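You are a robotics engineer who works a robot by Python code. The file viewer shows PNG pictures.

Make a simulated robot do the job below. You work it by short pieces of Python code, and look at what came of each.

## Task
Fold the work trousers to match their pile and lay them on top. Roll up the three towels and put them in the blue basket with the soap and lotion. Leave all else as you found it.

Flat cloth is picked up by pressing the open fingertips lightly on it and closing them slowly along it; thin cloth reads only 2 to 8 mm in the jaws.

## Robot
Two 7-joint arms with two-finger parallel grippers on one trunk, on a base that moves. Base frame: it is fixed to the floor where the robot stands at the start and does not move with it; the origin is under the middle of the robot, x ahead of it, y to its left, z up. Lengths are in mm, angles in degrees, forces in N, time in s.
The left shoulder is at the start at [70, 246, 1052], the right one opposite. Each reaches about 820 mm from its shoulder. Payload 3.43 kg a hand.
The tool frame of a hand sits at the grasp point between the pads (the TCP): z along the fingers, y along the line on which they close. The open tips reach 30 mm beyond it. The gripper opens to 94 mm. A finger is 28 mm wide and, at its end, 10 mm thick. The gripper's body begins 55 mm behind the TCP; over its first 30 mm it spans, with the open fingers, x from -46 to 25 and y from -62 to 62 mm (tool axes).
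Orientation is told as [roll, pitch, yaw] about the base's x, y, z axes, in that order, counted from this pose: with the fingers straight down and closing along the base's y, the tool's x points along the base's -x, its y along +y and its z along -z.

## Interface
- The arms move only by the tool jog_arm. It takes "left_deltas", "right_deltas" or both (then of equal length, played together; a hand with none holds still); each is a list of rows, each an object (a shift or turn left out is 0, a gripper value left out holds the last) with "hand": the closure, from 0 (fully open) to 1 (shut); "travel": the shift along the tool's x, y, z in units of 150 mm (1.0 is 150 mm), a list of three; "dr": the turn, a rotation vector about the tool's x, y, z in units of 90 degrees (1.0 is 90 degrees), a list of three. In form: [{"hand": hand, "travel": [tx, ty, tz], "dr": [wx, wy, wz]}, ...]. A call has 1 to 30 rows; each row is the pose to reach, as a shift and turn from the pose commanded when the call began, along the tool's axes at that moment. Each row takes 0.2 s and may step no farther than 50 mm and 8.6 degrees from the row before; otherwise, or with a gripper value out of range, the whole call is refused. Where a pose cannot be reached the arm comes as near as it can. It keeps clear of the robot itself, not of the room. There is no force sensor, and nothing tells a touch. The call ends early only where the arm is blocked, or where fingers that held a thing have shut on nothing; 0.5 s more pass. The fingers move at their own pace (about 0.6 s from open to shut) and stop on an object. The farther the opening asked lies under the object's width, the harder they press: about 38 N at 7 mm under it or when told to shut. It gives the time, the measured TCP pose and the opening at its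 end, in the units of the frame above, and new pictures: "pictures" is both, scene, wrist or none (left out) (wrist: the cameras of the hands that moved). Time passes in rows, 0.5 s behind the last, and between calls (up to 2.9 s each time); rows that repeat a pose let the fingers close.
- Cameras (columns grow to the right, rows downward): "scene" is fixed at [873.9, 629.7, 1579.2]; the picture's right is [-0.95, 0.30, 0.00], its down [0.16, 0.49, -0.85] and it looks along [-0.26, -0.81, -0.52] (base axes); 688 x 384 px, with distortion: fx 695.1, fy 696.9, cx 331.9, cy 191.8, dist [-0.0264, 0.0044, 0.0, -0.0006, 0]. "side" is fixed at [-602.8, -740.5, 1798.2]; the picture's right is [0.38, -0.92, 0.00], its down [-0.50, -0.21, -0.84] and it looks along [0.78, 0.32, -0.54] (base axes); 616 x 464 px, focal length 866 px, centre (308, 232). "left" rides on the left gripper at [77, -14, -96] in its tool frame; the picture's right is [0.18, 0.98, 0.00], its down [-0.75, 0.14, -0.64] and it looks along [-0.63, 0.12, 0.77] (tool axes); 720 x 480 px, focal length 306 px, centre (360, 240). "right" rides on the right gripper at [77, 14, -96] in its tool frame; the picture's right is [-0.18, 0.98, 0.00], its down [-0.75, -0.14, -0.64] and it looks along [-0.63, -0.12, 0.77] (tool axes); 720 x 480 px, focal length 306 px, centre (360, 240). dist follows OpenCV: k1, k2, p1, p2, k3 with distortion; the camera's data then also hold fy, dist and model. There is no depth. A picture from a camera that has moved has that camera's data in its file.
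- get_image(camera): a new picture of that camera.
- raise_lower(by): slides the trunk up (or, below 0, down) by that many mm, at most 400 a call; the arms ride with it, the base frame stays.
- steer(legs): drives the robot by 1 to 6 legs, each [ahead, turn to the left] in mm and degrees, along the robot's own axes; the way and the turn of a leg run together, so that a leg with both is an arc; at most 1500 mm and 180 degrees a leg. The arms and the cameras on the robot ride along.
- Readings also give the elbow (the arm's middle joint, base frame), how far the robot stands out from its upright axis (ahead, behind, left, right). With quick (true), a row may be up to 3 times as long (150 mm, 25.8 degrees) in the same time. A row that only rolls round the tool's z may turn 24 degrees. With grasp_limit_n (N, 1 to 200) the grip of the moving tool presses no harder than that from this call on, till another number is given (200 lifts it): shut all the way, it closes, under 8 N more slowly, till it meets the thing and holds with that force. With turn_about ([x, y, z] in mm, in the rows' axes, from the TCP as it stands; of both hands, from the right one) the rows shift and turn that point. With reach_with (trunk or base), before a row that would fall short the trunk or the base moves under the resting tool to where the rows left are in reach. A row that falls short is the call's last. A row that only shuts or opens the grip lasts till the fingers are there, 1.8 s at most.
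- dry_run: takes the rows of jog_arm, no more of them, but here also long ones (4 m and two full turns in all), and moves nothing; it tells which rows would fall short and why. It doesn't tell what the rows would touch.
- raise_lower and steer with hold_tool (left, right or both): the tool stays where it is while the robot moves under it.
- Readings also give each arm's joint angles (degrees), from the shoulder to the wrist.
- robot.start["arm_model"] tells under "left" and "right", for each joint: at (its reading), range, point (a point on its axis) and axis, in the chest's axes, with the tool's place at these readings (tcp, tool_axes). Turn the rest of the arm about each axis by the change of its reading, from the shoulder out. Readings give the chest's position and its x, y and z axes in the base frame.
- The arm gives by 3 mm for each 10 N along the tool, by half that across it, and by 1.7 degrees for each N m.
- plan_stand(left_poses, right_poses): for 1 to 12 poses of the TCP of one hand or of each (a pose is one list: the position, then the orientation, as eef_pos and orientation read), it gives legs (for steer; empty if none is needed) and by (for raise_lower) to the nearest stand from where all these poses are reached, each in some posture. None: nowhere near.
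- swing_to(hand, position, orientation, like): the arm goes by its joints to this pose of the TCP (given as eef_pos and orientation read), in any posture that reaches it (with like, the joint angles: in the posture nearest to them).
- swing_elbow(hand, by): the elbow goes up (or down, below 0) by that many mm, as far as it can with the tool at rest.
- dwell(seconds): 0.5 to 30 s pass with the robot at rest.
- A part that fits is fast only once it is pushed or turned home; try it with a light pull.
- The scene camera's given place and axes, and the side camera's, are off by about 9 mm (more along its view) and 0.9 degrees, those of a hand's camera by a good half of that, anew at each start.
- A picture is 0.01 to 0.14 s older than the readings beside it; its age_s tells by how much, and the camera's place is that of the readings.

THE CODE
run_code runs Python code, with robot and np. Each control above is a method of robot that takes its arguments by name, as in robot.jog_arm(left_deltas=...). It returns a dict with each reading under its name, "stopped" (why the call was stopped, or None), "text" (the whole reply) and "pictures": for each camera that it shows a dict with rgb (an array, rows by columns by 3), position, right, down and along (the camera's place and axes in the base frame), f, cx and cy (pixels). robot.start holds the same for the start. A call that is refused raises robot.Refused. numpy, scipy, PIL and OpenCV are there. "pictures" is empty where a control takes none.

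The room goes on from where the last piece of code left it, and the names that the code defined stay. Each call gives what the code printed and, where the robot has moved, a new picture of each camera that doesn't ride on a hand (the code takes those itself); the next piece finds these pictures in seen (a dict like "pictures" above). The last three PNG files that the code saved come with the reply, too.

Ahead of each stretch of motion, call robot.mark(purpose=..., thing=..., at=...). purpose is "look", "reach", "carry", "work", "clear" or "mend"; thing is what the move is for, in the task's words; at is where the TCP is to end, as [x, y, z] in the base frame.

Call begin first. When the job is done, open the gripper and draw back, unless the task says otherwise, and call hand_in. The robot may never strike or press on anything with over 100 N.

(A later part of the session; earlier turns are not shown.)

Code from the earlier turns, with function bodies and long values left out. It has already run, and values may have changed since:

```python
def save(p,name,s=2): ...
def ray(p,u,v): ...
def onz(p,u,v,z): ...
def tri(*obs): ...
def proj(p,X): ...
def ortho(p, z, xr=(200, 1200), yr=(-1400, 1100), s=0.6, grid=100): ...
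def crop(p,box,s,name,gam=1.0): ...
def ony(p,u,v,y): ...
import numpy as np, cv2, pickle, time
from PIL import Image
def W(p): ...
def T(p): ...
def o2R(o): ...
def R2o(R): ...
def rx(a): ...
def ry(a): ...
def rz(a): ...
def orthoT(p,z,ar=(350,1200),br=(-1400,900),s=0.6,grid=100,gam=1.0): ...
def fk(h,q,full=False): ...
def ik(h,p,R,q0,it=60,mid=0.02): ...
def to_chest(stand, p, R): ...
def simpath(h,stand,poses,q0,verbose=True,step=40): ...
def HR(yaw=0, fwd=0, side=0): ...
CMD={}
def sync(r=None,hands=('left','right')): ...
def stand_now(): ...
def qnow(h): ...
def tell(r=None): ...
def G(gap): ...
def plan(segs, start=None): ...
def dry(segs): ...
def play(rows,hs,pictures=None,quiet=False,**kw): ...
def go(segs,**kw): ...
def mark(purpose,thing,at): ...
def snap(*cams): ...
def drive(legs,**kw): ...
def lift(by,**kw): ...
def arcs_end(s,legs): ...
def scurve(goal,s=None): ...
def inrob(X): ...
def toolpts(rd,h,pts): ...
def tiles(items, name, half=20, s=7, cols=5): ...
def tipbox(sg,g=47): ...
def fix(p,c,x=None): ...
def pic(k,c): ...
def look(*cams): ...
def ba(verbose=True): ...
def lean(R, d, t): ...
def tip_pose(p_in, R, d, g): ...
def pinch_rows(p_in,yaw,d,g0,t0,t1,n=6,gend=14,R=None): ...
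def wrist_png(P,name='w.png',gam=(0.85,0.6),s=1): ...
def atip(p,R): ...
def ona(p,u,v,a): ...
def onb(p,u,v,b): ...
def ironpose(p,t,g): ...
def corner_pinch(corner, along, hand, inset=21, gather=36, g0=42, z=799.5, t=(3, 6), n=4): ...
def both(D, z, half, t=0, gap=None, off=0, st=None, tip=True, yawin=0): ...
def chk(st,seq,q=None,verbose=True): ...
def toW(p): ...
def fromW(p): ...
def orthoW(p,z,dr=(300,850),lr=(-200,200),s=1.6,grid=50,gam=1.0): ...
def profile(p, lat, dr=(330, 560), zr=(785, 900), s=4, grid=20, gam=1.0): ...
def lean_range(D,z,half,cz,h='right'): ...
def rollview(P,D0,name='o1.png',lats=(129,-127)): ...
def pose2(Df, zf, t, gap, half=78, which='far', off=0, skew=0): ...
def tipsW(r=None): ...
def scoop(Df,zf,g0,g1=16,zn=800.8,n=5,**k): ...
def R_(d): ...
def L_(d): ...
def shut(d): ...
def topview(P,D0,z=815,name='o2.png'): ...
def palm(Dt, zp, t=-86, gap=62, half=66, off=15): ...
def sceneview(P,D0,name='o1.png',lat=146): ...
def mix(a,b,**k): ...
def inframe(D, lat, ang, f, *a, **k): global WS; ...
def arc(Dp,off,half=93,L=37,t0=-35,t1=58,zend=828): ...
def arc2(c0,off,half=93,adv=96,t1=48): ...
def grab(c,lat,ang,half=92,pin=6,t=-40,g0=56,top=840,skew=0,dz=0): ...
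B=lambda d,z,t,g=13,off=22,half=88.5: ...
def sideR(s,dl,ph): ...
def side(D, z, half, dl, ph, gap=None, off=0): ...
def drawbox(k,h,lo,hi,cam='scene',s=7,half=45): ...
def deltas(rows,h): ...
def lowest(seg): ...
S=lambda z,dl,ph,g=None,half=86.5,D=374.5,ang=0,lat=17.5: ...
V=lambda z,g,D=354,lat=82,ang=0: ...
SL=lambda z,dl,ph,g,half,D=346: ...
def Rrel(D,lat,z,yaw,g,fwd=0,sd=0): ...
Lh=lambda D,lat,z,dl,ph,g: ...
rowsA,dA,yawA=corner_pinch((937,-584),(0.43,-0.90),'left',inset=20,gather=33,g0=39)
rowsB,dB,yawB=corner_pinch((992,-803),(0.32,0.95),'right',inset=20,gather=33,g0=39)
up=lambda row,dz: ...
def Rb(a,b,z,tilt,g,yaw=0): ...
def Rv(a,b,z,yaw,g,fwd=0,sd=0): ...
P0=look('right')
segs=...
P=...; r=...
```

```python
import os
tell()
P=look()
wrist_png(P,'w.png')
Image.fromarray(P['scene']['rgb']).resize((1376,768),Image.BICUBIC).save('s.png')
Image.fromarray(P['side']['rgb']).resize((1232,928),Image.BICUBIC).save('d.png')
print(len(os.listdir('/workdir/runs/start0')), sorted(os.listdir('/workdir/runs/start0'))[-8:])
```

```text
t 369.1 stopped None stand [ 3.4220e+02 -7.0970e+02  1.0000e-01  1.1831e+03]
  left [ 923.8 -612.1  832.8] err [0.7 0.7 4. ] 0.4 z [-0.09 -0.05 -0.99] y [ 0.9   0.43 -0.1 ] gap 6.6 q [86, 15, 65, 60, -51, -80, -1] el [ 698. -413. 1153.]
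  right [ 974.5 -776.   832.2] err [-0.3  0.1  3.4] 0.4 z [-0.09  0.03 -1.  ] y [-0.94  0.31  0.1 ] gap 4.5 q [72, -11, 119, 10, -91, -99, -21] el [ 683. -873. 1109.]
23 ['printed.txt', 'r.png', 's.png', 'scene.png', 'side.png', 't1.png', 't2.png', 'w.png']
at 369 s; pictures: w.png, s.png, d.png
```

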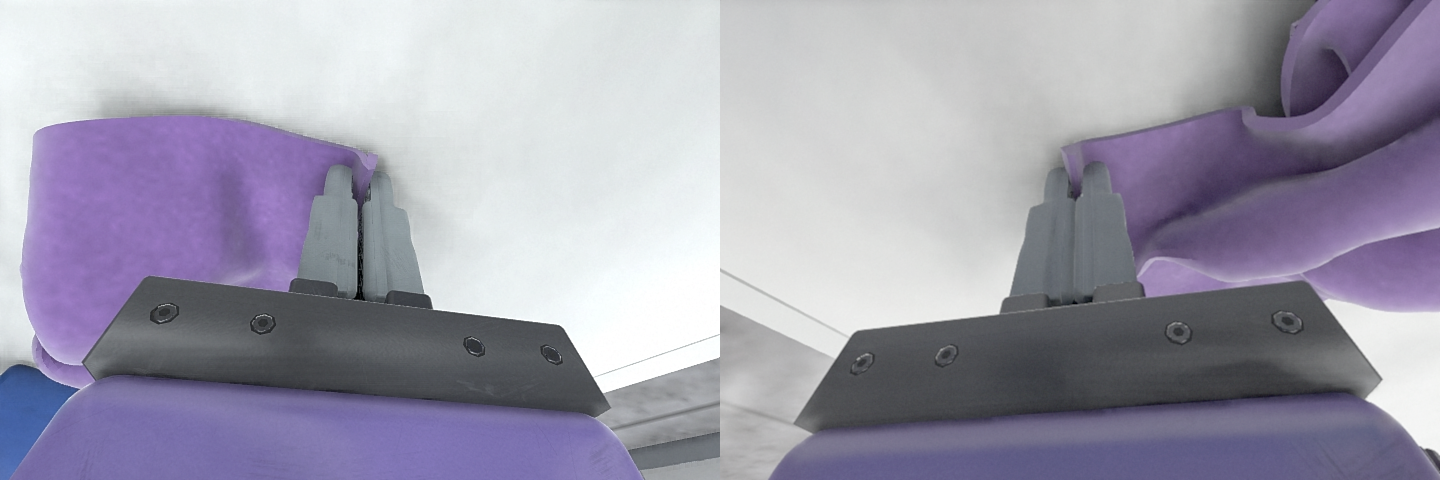

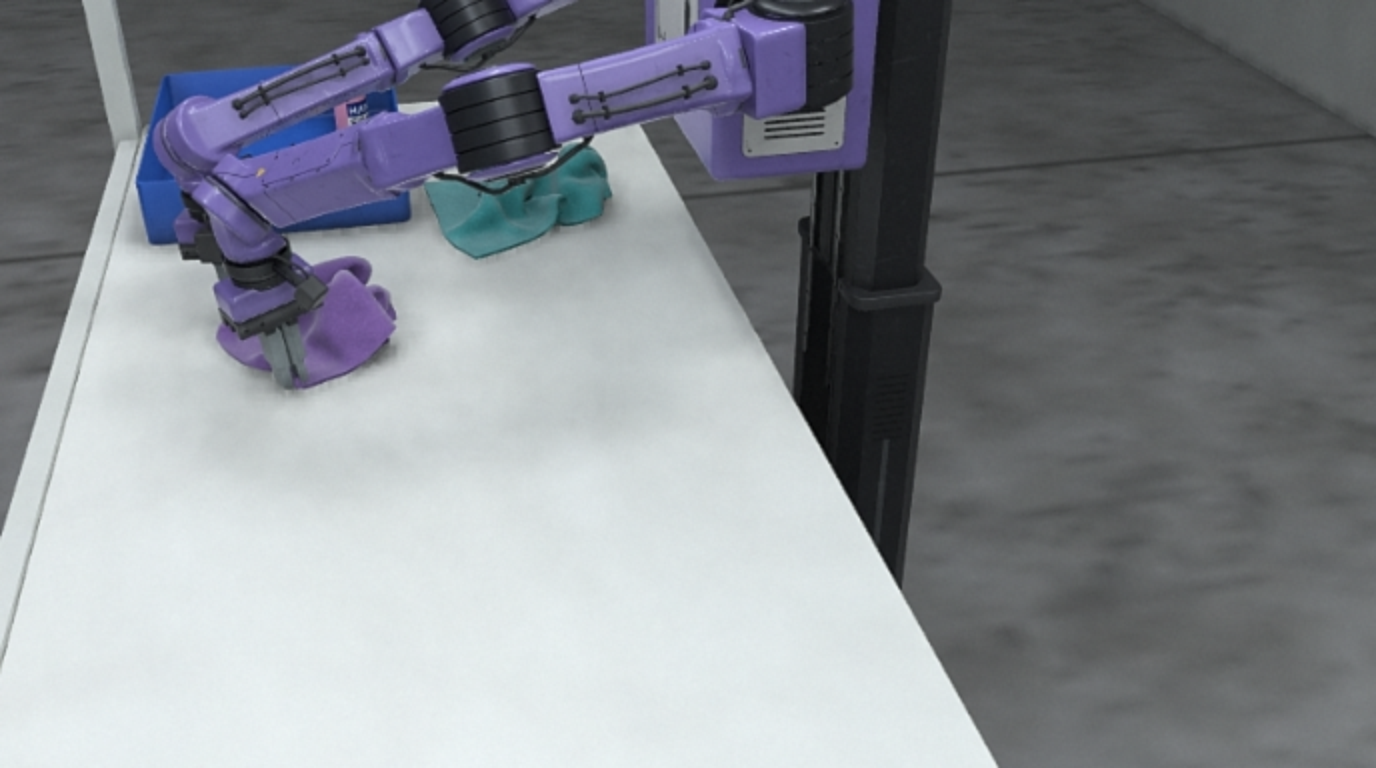

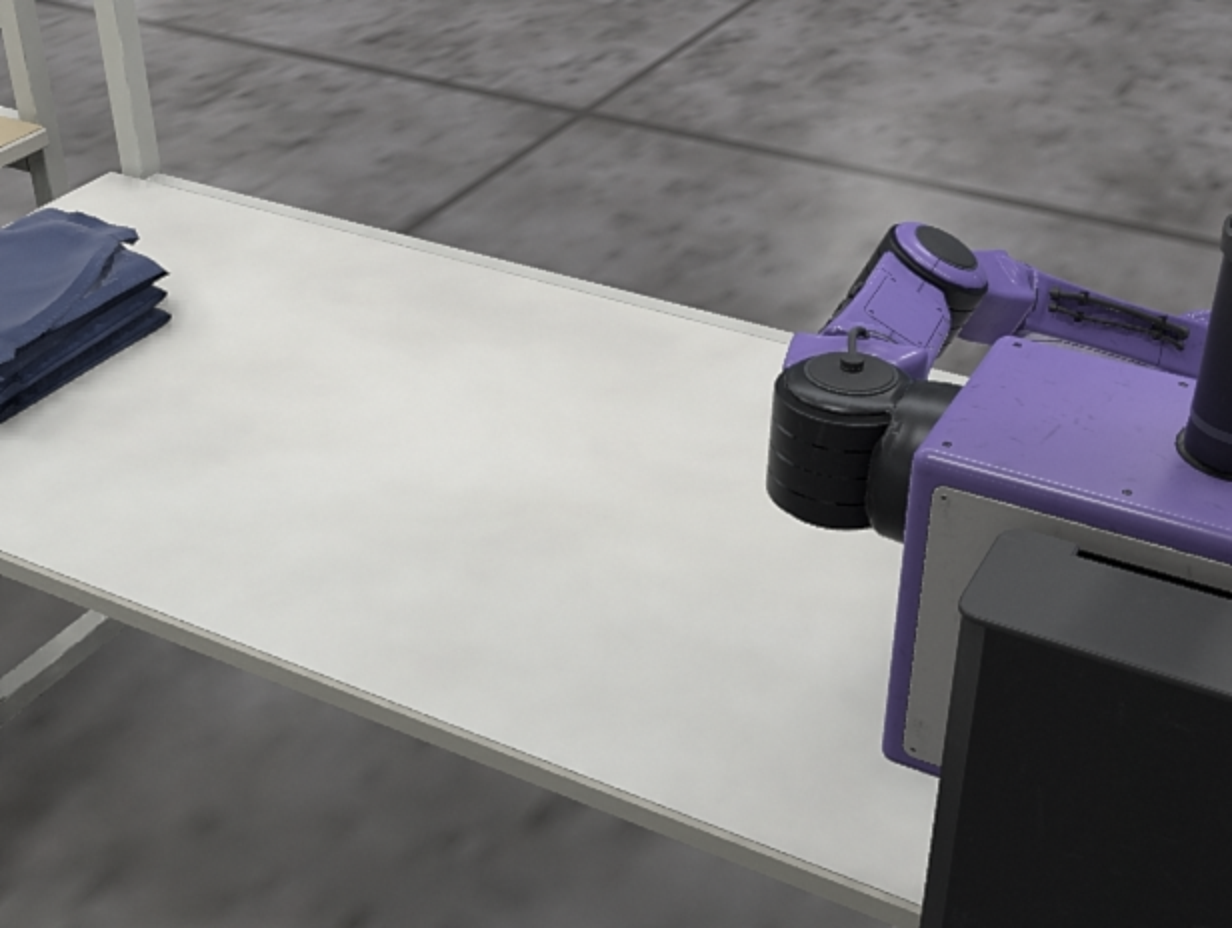

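```python
WS=(338.,-645.,0.)
print({h:toW(CMD[h][0]).round(1) for h in CMD})
s0=both(600,890,92,-5,0,off=-40,yawin=12)
segs=[dict(s0,v=30),dict(both(615,1050,101,-25,0,off=-15),v=40),dict(both(655,1180,105,-45,0),v=40),dict(both(700,1260,106,-55,0),v=35)]
r=dry(segs)
for h in('left','right'):
    simpath(h,stand_now(),[(s[h][0],s[h][1]) for s in segs+[both(775,1205,107,-58),both(770,1180,107,-57),both(600,1025,107,-40),both(328,828,107,-3),both(385,823,107,62)]],qnow(h))
```

```text
{'left': array([585.2,  32.2, 828.8]), 'right': array([ 636.8, -131.1,  828.8])}
every row is in reach
left [ 935. -593.  920.] worst 0.0 end 0.0 0.0 [ 99.  23.  65.  76. -58. -80.  -5.] elbow [ 687. -373. 1212.]
left [ 940. -559. 1077.] worst 0.0 end 0.0 0.0 [117.  37.  67.  96. -68. -80.  -8.] elbow [ 638. -310. 1284.]
left [ 972. -540. 1201.] worst 0.0 end 0.0 0.0 [125.  41.  71.  97. -80. -78.  -8.] elbow [ 611. -293. 1310.]
left [1013. -539. 1277.] worst 0.0 end 0.0 0.0 [125.  37.  75.  87. -85. -74. -14.] elbow [ 619. -312. 1321.]
left [1088. -538. 1221.] worst 0.0 end 0.0 0.0 [116.  30.  73.  73. -95. -61. -19.] elbow [ 654. -344. 1291.]
left [1083. -538. 1196.] worst 0.0 end 0.0 0.0 [115.  31.  71.  76. -97. -60. -16.] elbow [ 654. -338. 1286.]
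left [ 919. -538. 1048.] worst 0.0 end 0.0 0.0 [116.  47.  62. 114. -97. -71.   6.] elbow [ 611. -268. 1266.]
left [ 664. -538.  858.] worst 0.0 end 0.0 0.0 [103.  53.  48. 137. -91. -74.  18.] elbow [ 605. -247. 1207.]
left [ 749. -538.  837.] worst 0.0 end 0.0 0.0 [  85.   16.   46.   59.   12. -129.  -16.] elbow [ 693. -404. 1137.]
right [ 935. -777.  920.] worst 79.2 end 43.6 11.9 [  82.  -18.   85.    2.  -54. -109.  -22.] elbow [ 675. -837. 1145.]
right [ 940. -761. 1077.] worst 126.7 end 69.9 19.0 [ 100.  -22.   70.    2.  -37. -115.  -27.] elbow [ 668. -820. 1215.]
right [ 972. -750. 1201.] worst 128.3 end 68.7 18.7 [ 111.  -23.   89.    2.  -65. -106.  -30.] elbow [ 650. -815. 1276.]
right [1013. -751. 1277.] worst 114.5 end 51.6 13.7 [117. -23.   1.   2.  14. -91. -37.] elbow [ 662. -842. 1279.]
right [1088. -752. 1221.] worst 82.6 end 33.4 7.9 [108. -21.  -3.   2.   5. -69. -43.] elbow [ 679. -851. 1237.]
right [1083. -752. 1196.] worst 65.0 end 38.0 9.0 [106. -22.  -3.   2.   3. -70. -42.] elbow [ 680. -849. 1228.]
right [ 919. -752. 1048.] worst 190.8 end 105.2 28.5 [  96.  -23.   84.    2.  -61. -106.  -29.] elbow [ 666. -815. 1207.]
right [ 664. -752.  858.] worst 288.6 end 161.2 42.5 [  64.  -23.   86.    2.  -39. -133.  -14.] elbow [ 641. -815. 1071.]
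right [ 749. -752.  837.] worst 257.6 end 45.3 6.7 [  61.  -23.  147.    2.  -64. -164.   10.] elbow [ 653. -827. 1081.]
at 369 s; pictures: scene, side
```

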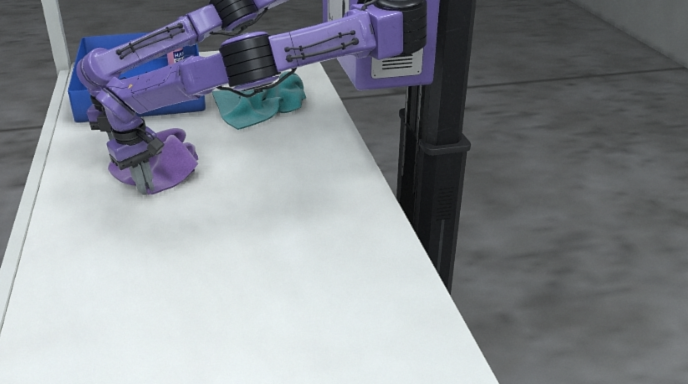

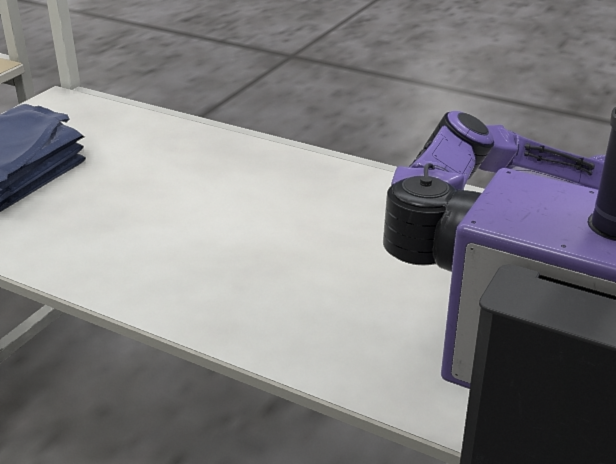

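```python
mark('work','purple towel',segs[-1]['right'][0])
r=go(segs)
P=look()
wrist_png(P,'w.png')
Image.fromarray(P['scene']['rgb']).resize((1376,768),Image.BICUBIC).save('s.png')
```

```text
t 373.4 stopped None stand [ 3.440e+02 -7.097e+02  1.000e-01  1.183e+03]
  left [1012.8 -537.9 1277.2] err [-0.7  1.1 -0. ] 0.2 z [ 0.82 -0.   -0.57] y [ 0.57 -0.    0.82] gap 5.8 q [125, 38, 76, 87, -85, -75, -14] el [ 620. -309. 1318.]
  right [1013.1 -749.7 1277.1] err [-0.3  1.3 -0.1] 0.3 z [ 0.82 -0.   -0.58] y [-0.58  0.   -0.82] gap 4.2 q [92, 11, 123, 76, -108, -109, -6] el [ 702. -988. 1209.]
at 374 s; pictures: scene, side, w.png, s.png
```

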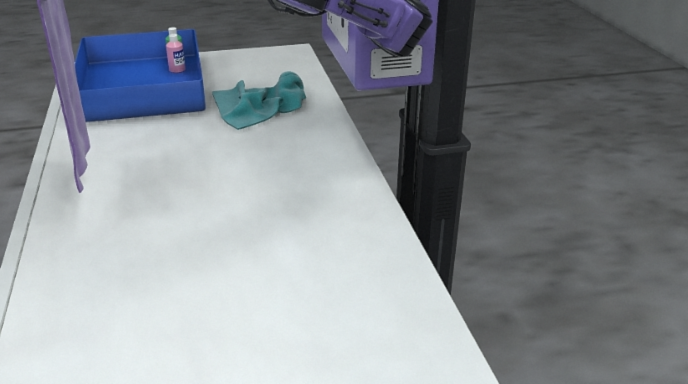

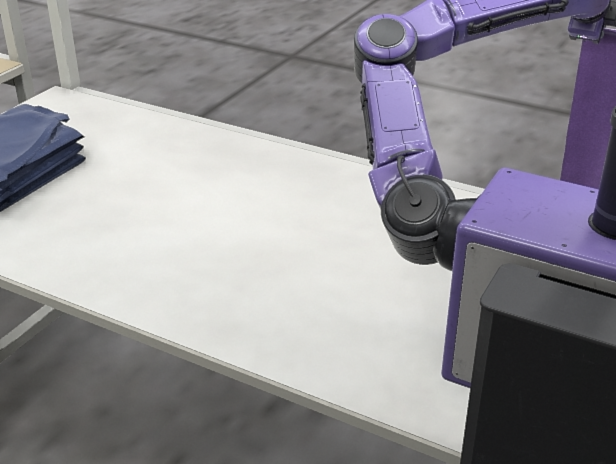

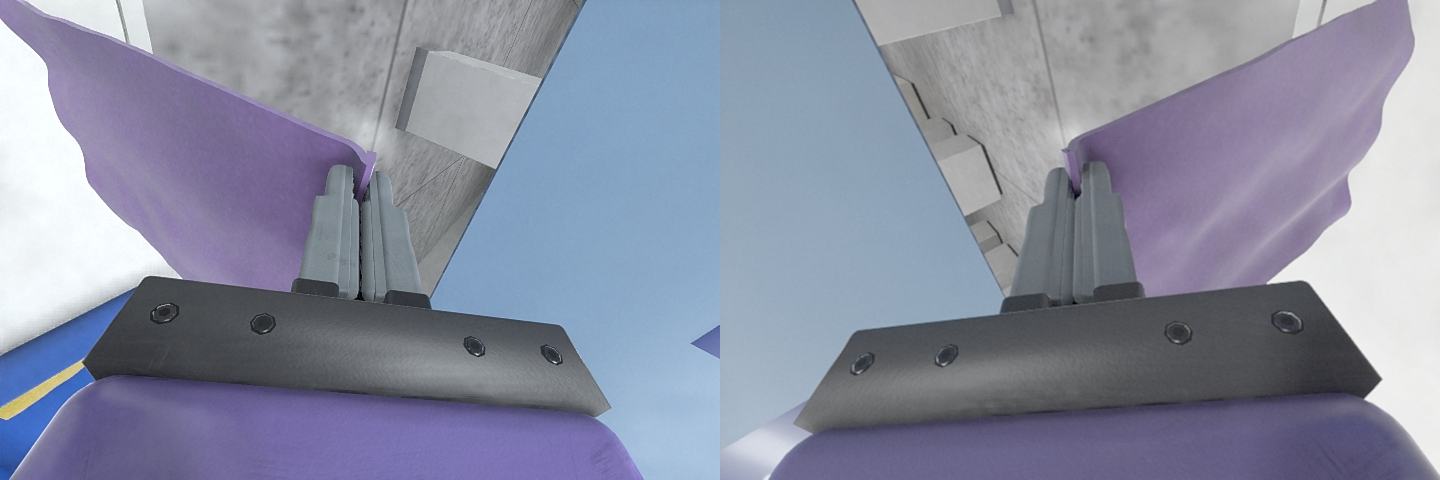

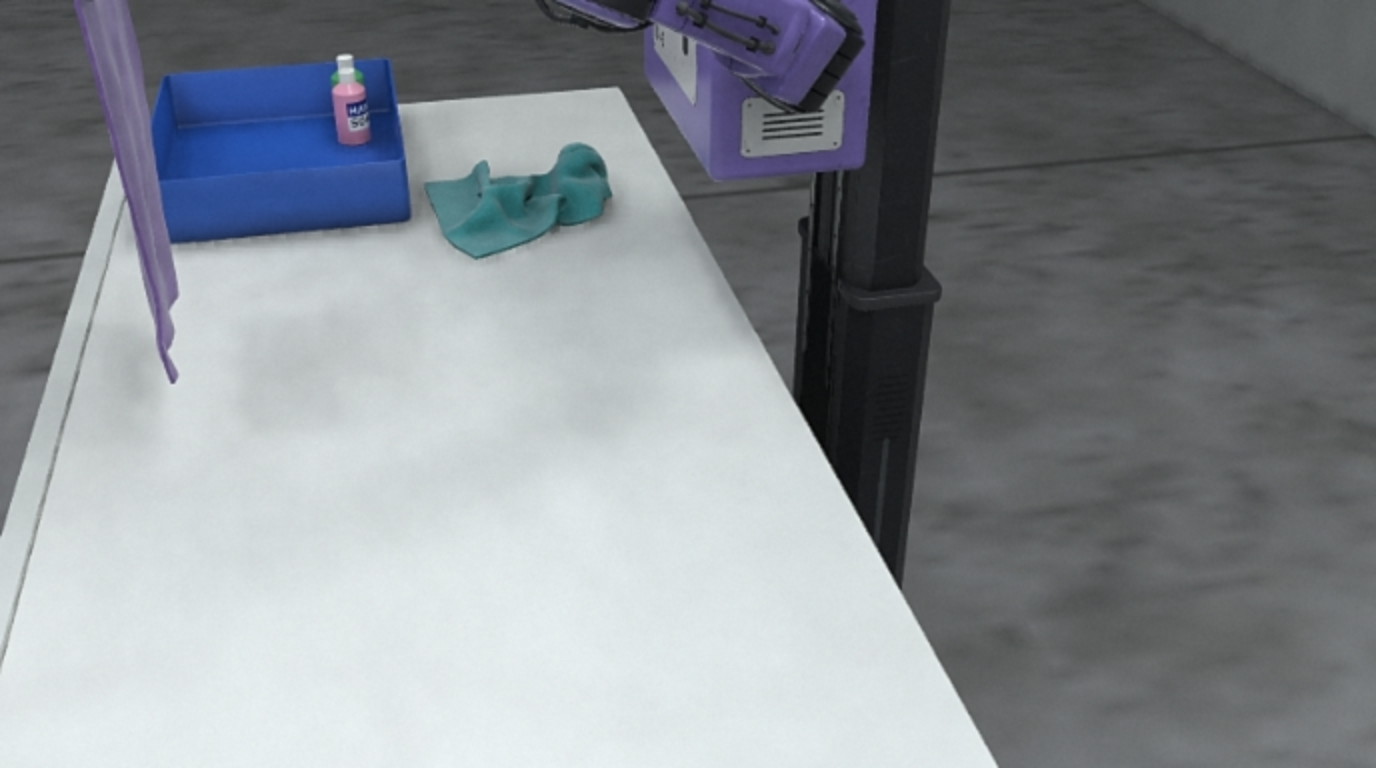

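```python
print(onb(P['scene'],86.5,191,-520), onb(P['scene'],88.5,149,-770))
crop(P['scene'],(40,100,140,220),8,'c.png') if False else None
segs=[dict(both(772,1212,107,-58,0),v=30),dict(both(768,1185,107,-57,0),v=20),dict(both(735,1152,107,-53,0),v=35),dict(both(600,1027,107,-40,0),v=40),dict(both(470,906,107,-24,0),v=40),dict(both(385,831,107,-10,0),v=35),dict(both(328,828,107,-3,0),v=25)]
r=dry(segs+[both(340,842,107,15),both(358,842,107,42),both(374,823,107,64),both(387,821,107,58)])
```

```text
[1028.25485919 -520.          869.21402863] [1048.3505875 -770.         835.3997409]
every row is in reach
at 376 s; pictures: scene, side
```

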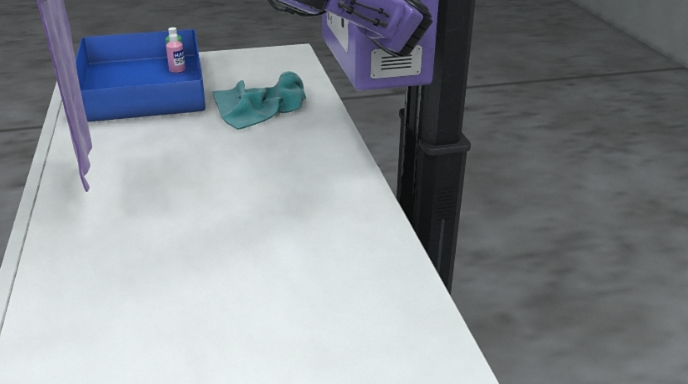

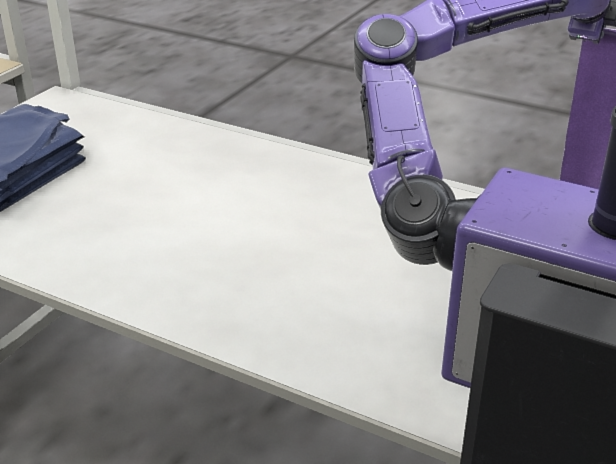

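```python
tell()
segs=[dict(both(770,1208,107,-58,0),v=30),dict(both(766,1182,107,-57,0),v=20),dict(both(733,1150,107,-53,0),v=35),dict(both(600,1025,107,-40,0),v=40),dict(both(470,905,107,-24,0),v=40),dict(both(385,830,107,-10,0),v=35),dict(both(328,828,107,-3,0),v=25)]
mark('work','purple towel',segs[-1]['right'][0])
r=go(segs)
P=look()
wrist_png(P,'w.png')
Image.fromarray(orthoW(P['scene'],803,dr=(250,850),lr=(-300,300),s=1.5)).save('o2.png')
rollview(P,340)
```

```text
t 373.4 stopped None stand [ 3.440e+02 -7.097e+02  1.000e-01  1.183e+03]
  left [1012.8 -537.9 1277.2] err [-0.7  1.1 -0. ] 0.2 z [ 0.82 -0.   -0.57] y [ 0.57 -0.    0.82] gap 5.8 q [125, 38, 76, 87, -85, -75, -14] el [ 620. -309. 1318.]
  right [1013.1 -749.7 1277.1] err [-0.3  1.3 -0.1] 0.3 z [ 0.82 -0.   -0.58] y [-0.58  0.   -0.82] gap 4.2 q [92, 11, 123, 76, -108, -109, -6] el [ 702. -988. 1209.]
t 381.1 stopped None stand [ 3.4400e+02 -7.0980e+02  1.0000e-01  1.1829e+03]
  left [ 664.4 -537.9  858.4] err [-0.1  0.1  0.4] 0.3 z [ 0.06 -0.   -1.  ] y [ 1.   -0.    0.06] gap 5.8 q [101, 54, 50, 137, -92, -76, 18] el [ 602. -242. 1201.]
  right [ 662.8 -751.8  858. ] err [-1.6  0.2  0. ] 0.3 z [ 0.06  0.   -1.  ] y [-1.   -0.   -0.06] gap 4.3 q [50, 32, 99, 125, -87, -121, 39] el [  616. -1085.  1017.]
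at 381 s; pictures: scene, side, w.png, o2.png, o1.png
```

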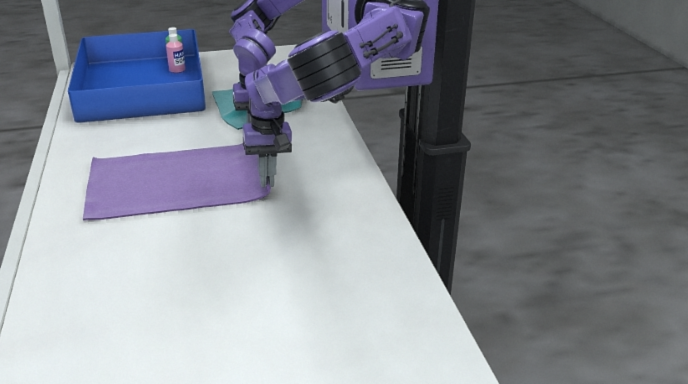

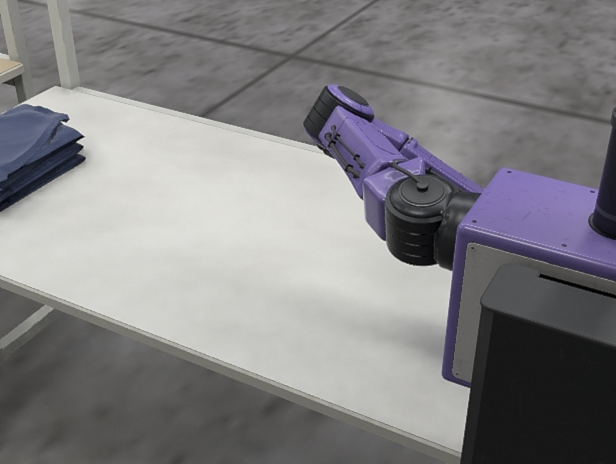

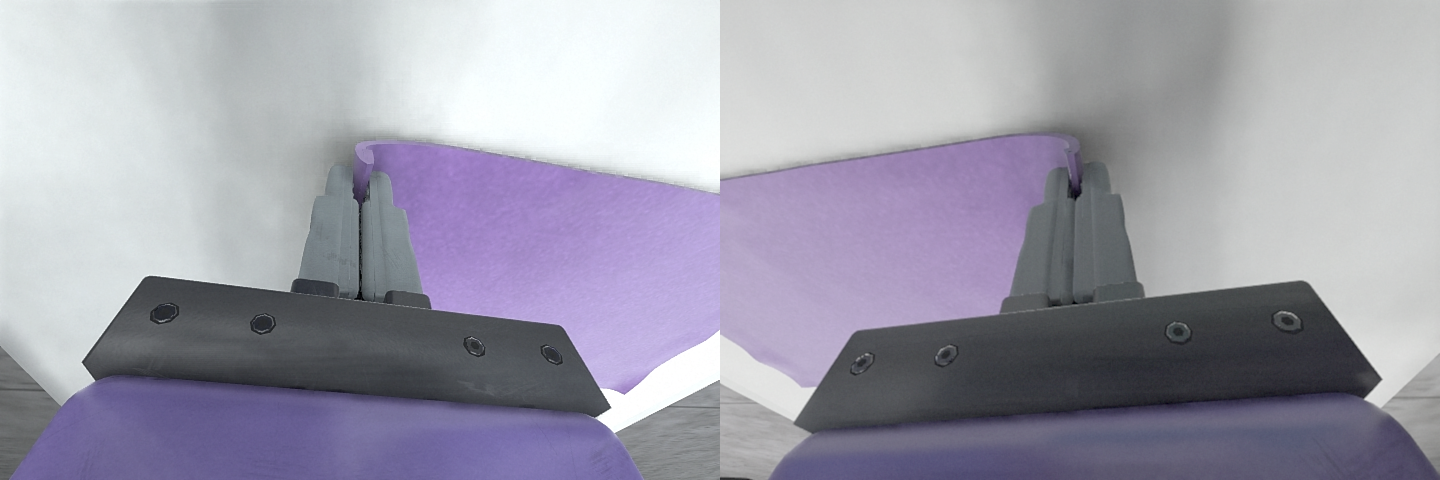

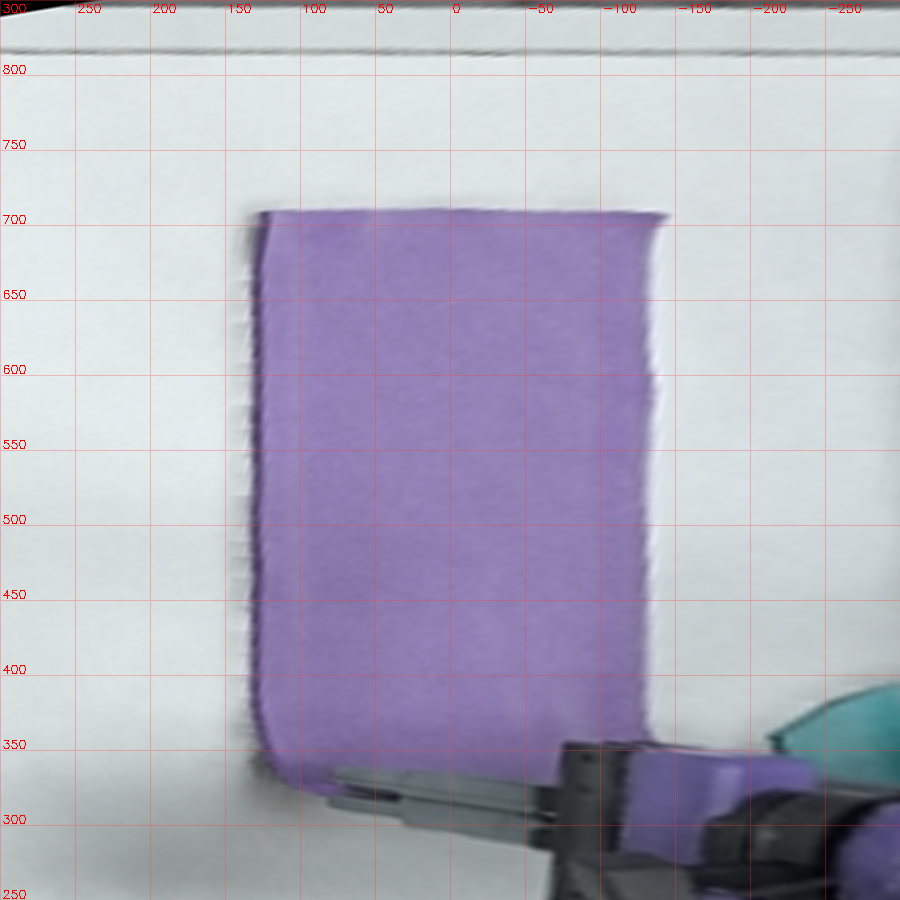

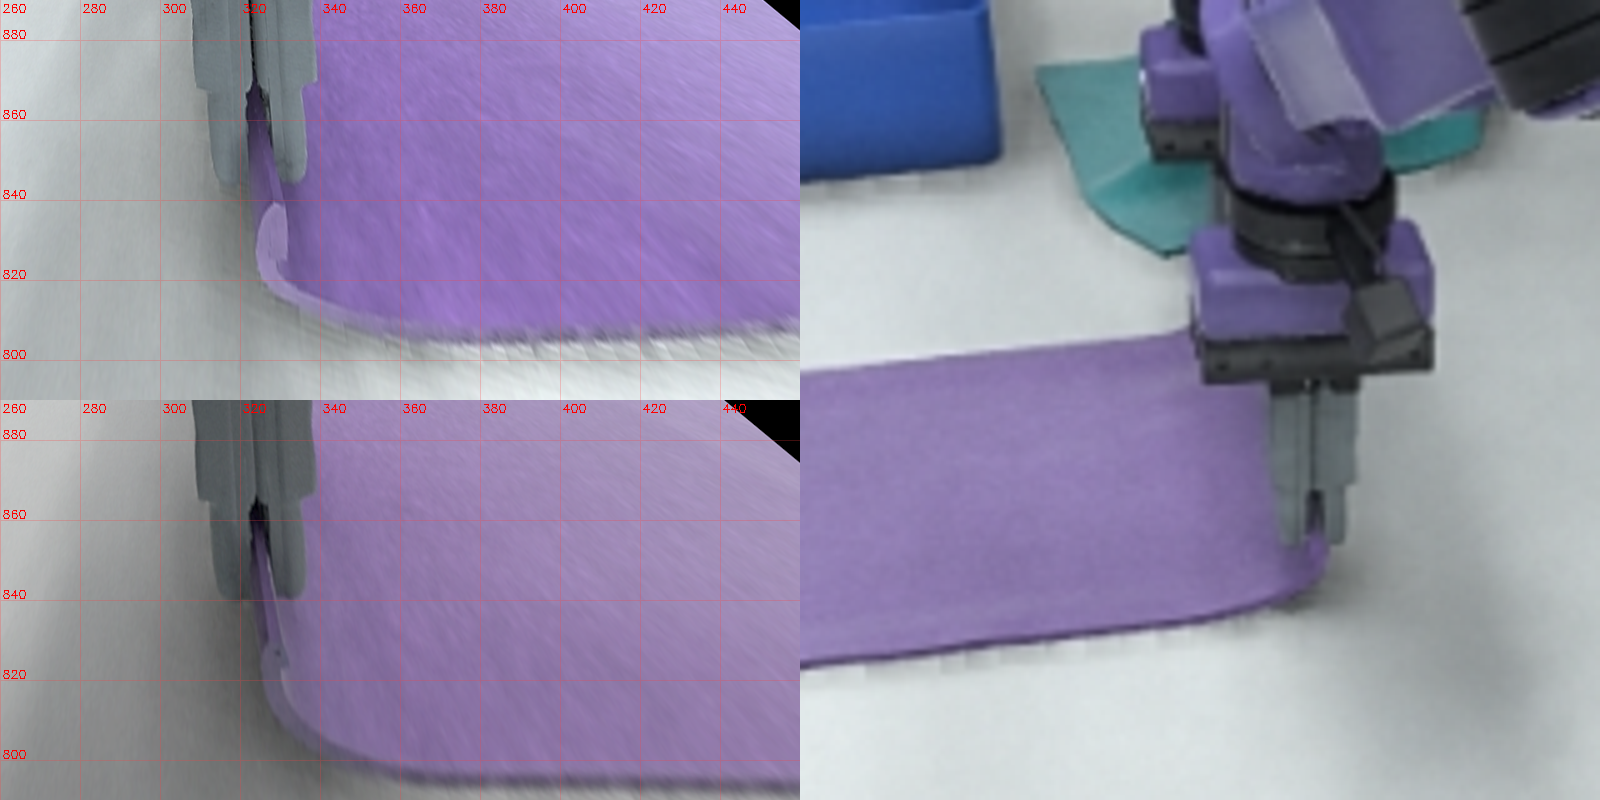

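```python
E=394
k=dict(half=107)
segs=[dict(both(339,841,107,15,0),v=25),dict(both(361,841,107,42,0),v=25),dict(both(379,823,107,63,0),v=20),dict(both(E-1,821.5,107,58,0),v=12),
      dict(pose2(E+3,821.5,57,15,**k),n=2),dict(pose2(E+15,823,54,22,**k),v=12),dict(pose2(E+31,825,48,26,**k),v=16),dict(pose2(E+41,832,40,30,**k),v=20),
      dict(pose2(E+41,846,24,40,half=105),v=25),dict(pose2(E+25,856,6,50,half=104),v=25),dict(pose2(E+8,850,-4,54,half=103),v=25)]
r=dry(segs)
for s in segs: print(lowest(s))
```

```text
every row is in reach
{'left': [838.4, 910.2, 960.4], 'right': [838.4, 910.2, 960.4]}
{'left': [834.3, 870.7, 936.4], 'right': [834.3, 870.7, 936.4]}
{'left': [814.1, 817.0, 882.6], 'right': [814.1, 817.0, 882.6]}
{'left': [813.0, 824.1, 890.7], 'right': [813.0, 824.1, 890.7]}
{'left': [813.1, 832.2, 898.9], 'right': [813.1, 832.2, 898.9]}
{'left': [814.9, 841.4, 908.4], 'right': [814.9, 841.4, 908.4]}
{'left': [817.6, 854.4, 921.2], 'right': [817.6, 854.4, 921.2]}
{'left': [825.6, 874.6, 939.8], 'right': [825.6, 874.6, 939.8]}
{'left': [841.9, 911.4, 968.7], 'right': [841.9, 911.4, 968.7]}
{'left': [855.0, 937.9, 979.5], 'right': [855.0, 937.9, 979.5]}
{'left': [845.5, 929.4, 966.7], 'right': [845.5, 929.4, 966.7]}
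at 381 s; pictures: scene, side
```

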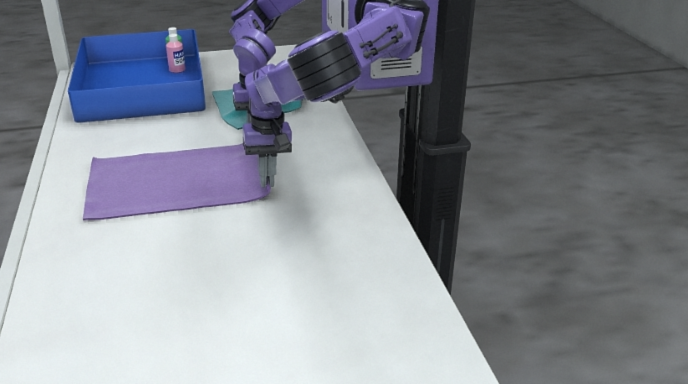

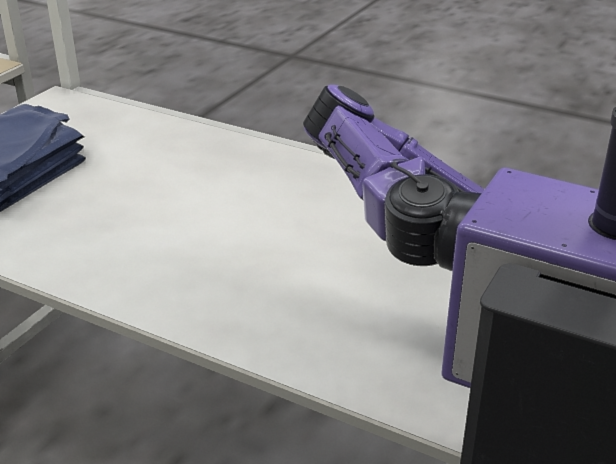

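```python
mark('work','purple towel',segs[3]['right'][0])
r=go(segs[:4])
P=look()
wrist_png(P,'w.png')
rollview(P,380,lats=(127,-129))
tipsW()
```

```text
t 384.1 stopped None stand [ 3.4420e+02 -7.0980e+02  1.0000e-01  1.1824e+03]
  left [ 756.5 -537.7  837.4] err [0.1 0.3 0. ] 0.4 z [-0.85 -0.01 -0.53] y [ 0.53 -0.   -0.85] gap 5.6 q [84, 19, 51, 62, 4, -126, -15] el [ 691. -389. 1137.]
  right [ 756.  -751.5  837.8] err [-0.4  0.5  0.4] 0.1 z [-0.85  0.   -0.53] y [-0.53  0.    0.85] gap 4.2 q [67, 5, 84, 48, -4, -144, 13] el [ 680. -954. 1066.]
left [[391.6, 107.2, 824.0], [394.5, 107.2, 819.2]] gap 5.6
right [[393.7, -106.5, 820.1], [391.4, -106.4, 823.7]] gap 4.2
at 384 s; pictures: scene, side, w.png, o1.png
```

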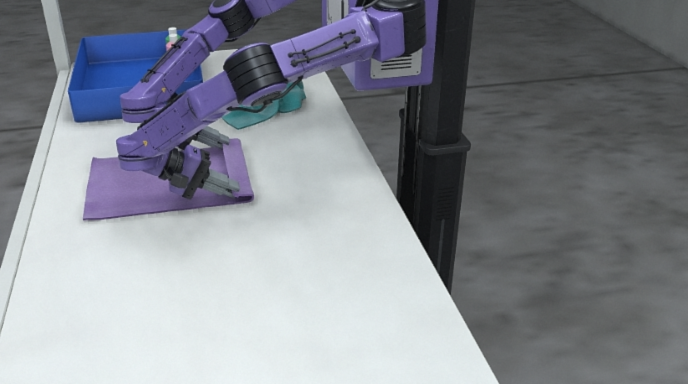

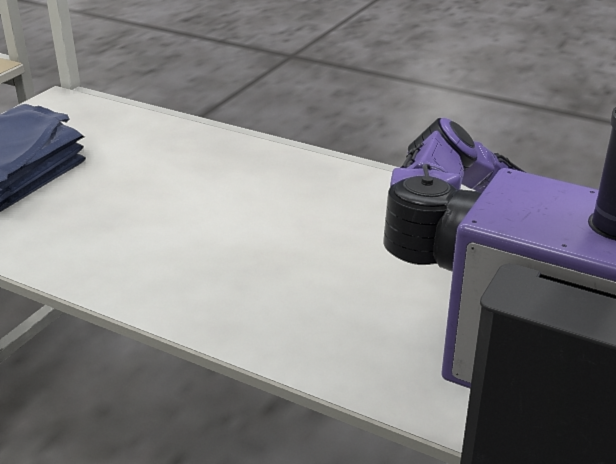

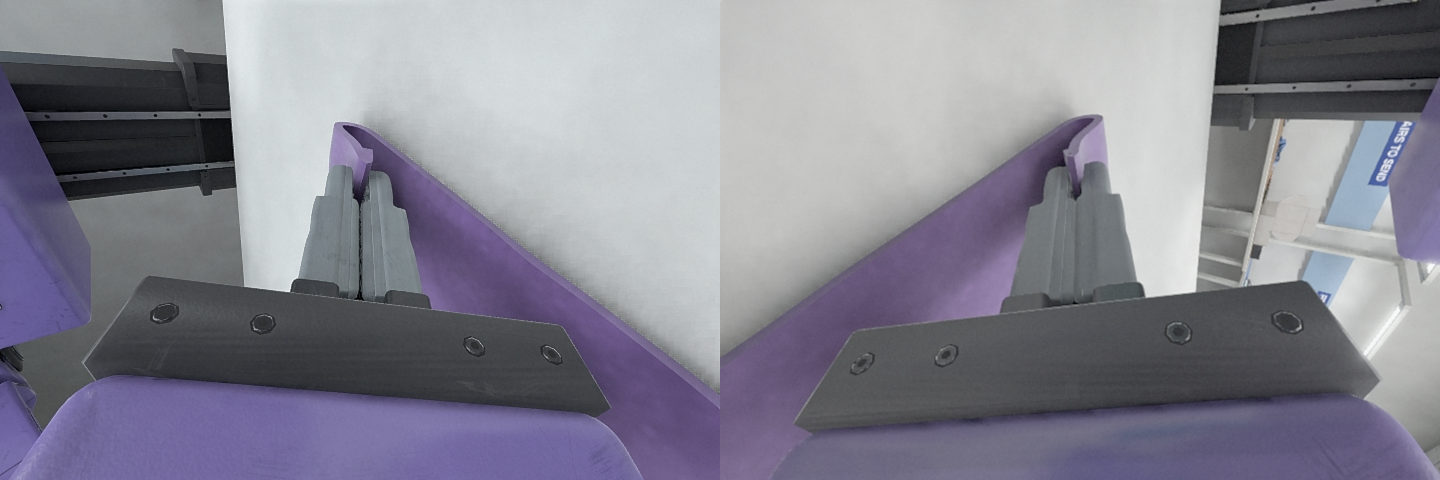

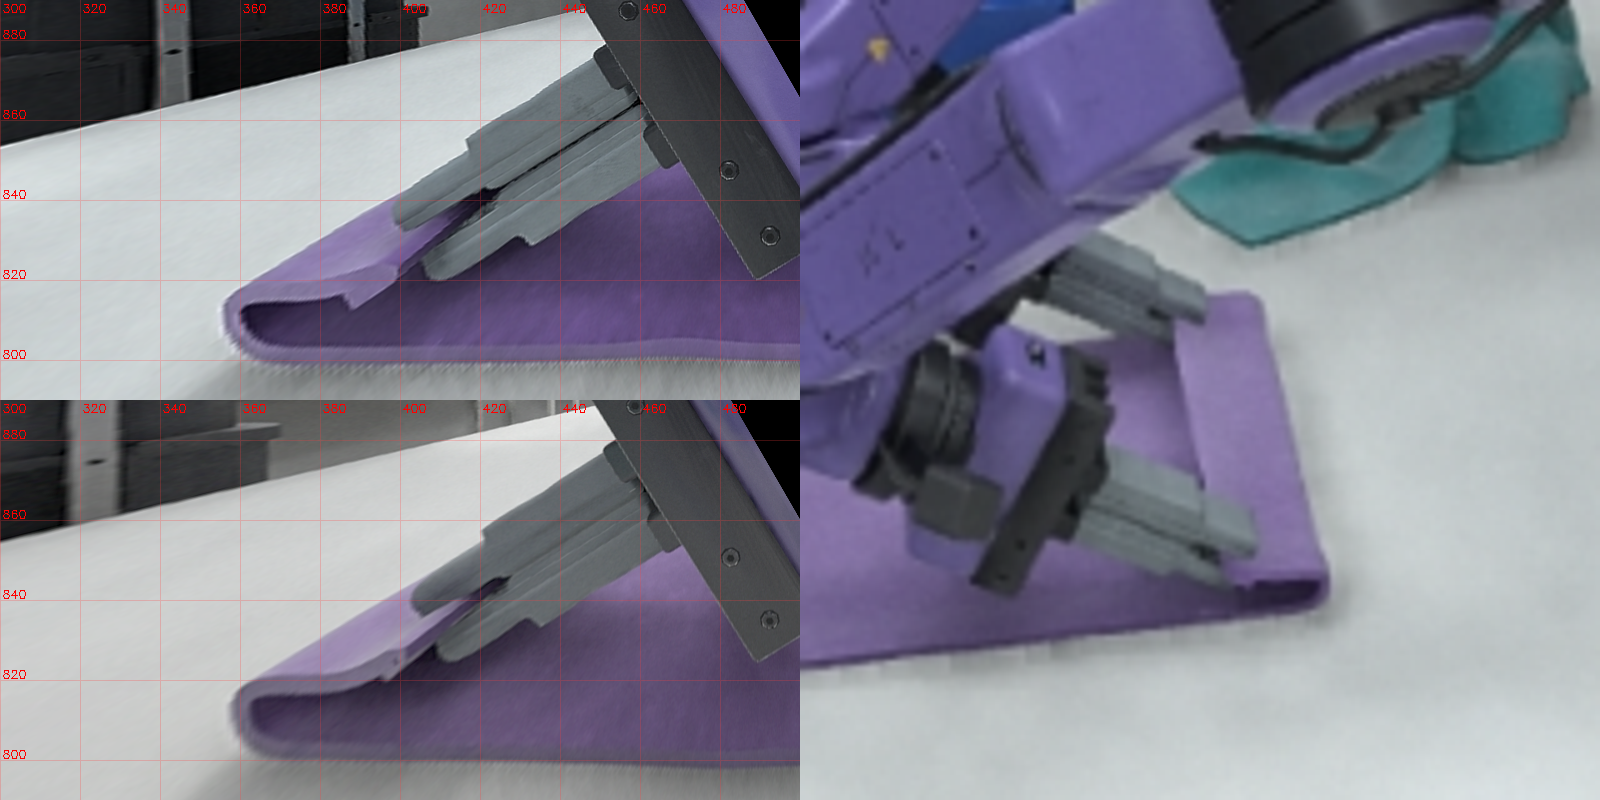

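```python
mark('work','purple towel',segs[-1]['right'][0])
pre=[dict(both(E+4,821,107,58,0),v=12)]
E2=E+4
segs2=pre+[dict(pose2(E2+3,821.5,57,15,**k),n=2),dict(pose2(E2+15,823,54,22,**k),v=12),dict(pose2(E2+31,825,48,26,**k),v=16),dict(pose2(E2+41,832,40,30,**k),v=20),
      dict(pose2(E2+41,846,24,40,half=105),v=25),dict(pose2(E2+22,854,6,46,half=104),v=25),dict(pose2(E2-4,845,-5,48,half=103),v=25)]
r=go(segs2)
P=look()
wrist_png(P,'w.png')
rollview(P,380,lats=(127,-129))
topview(P,380,z=808)
tipsW()
```

```text
t 387.2 stopped None stand [ 3.4410e+02 -7.0980e+02  1.0000e-01  1.1837e+03]
  left [ 705.4 -541.9  873. ] err [-0.1  0.1  0.2] 0.2 z [ 0.09 -0.   -1.  ] y [1.   0.   0.09] gap 46.6 q [107, 49, 48, 132, -87, -72, 14] el [ 615. -258. 1226.]
  right [ 704.5 -748.2  872.9] err [-1.  -0.2  0.1] 0.2 z [ 0.09  0.   -1.  ] y [-1.    0.   -0.09] gap 47.2 q [68, 32, 88, 120, -84, -106, 34] el [  658. -1082.  1086.]
left [[346.8, 102.9, 841.1], [393.2, 103.1, 845.1]] gap 46.6
right [[392.5, -103.2, 845.0], [345.5, -103.0, 841.0]] gap 47.2
at 387 s; pictures: scene, side, w.png, o1.png, o2.png
```

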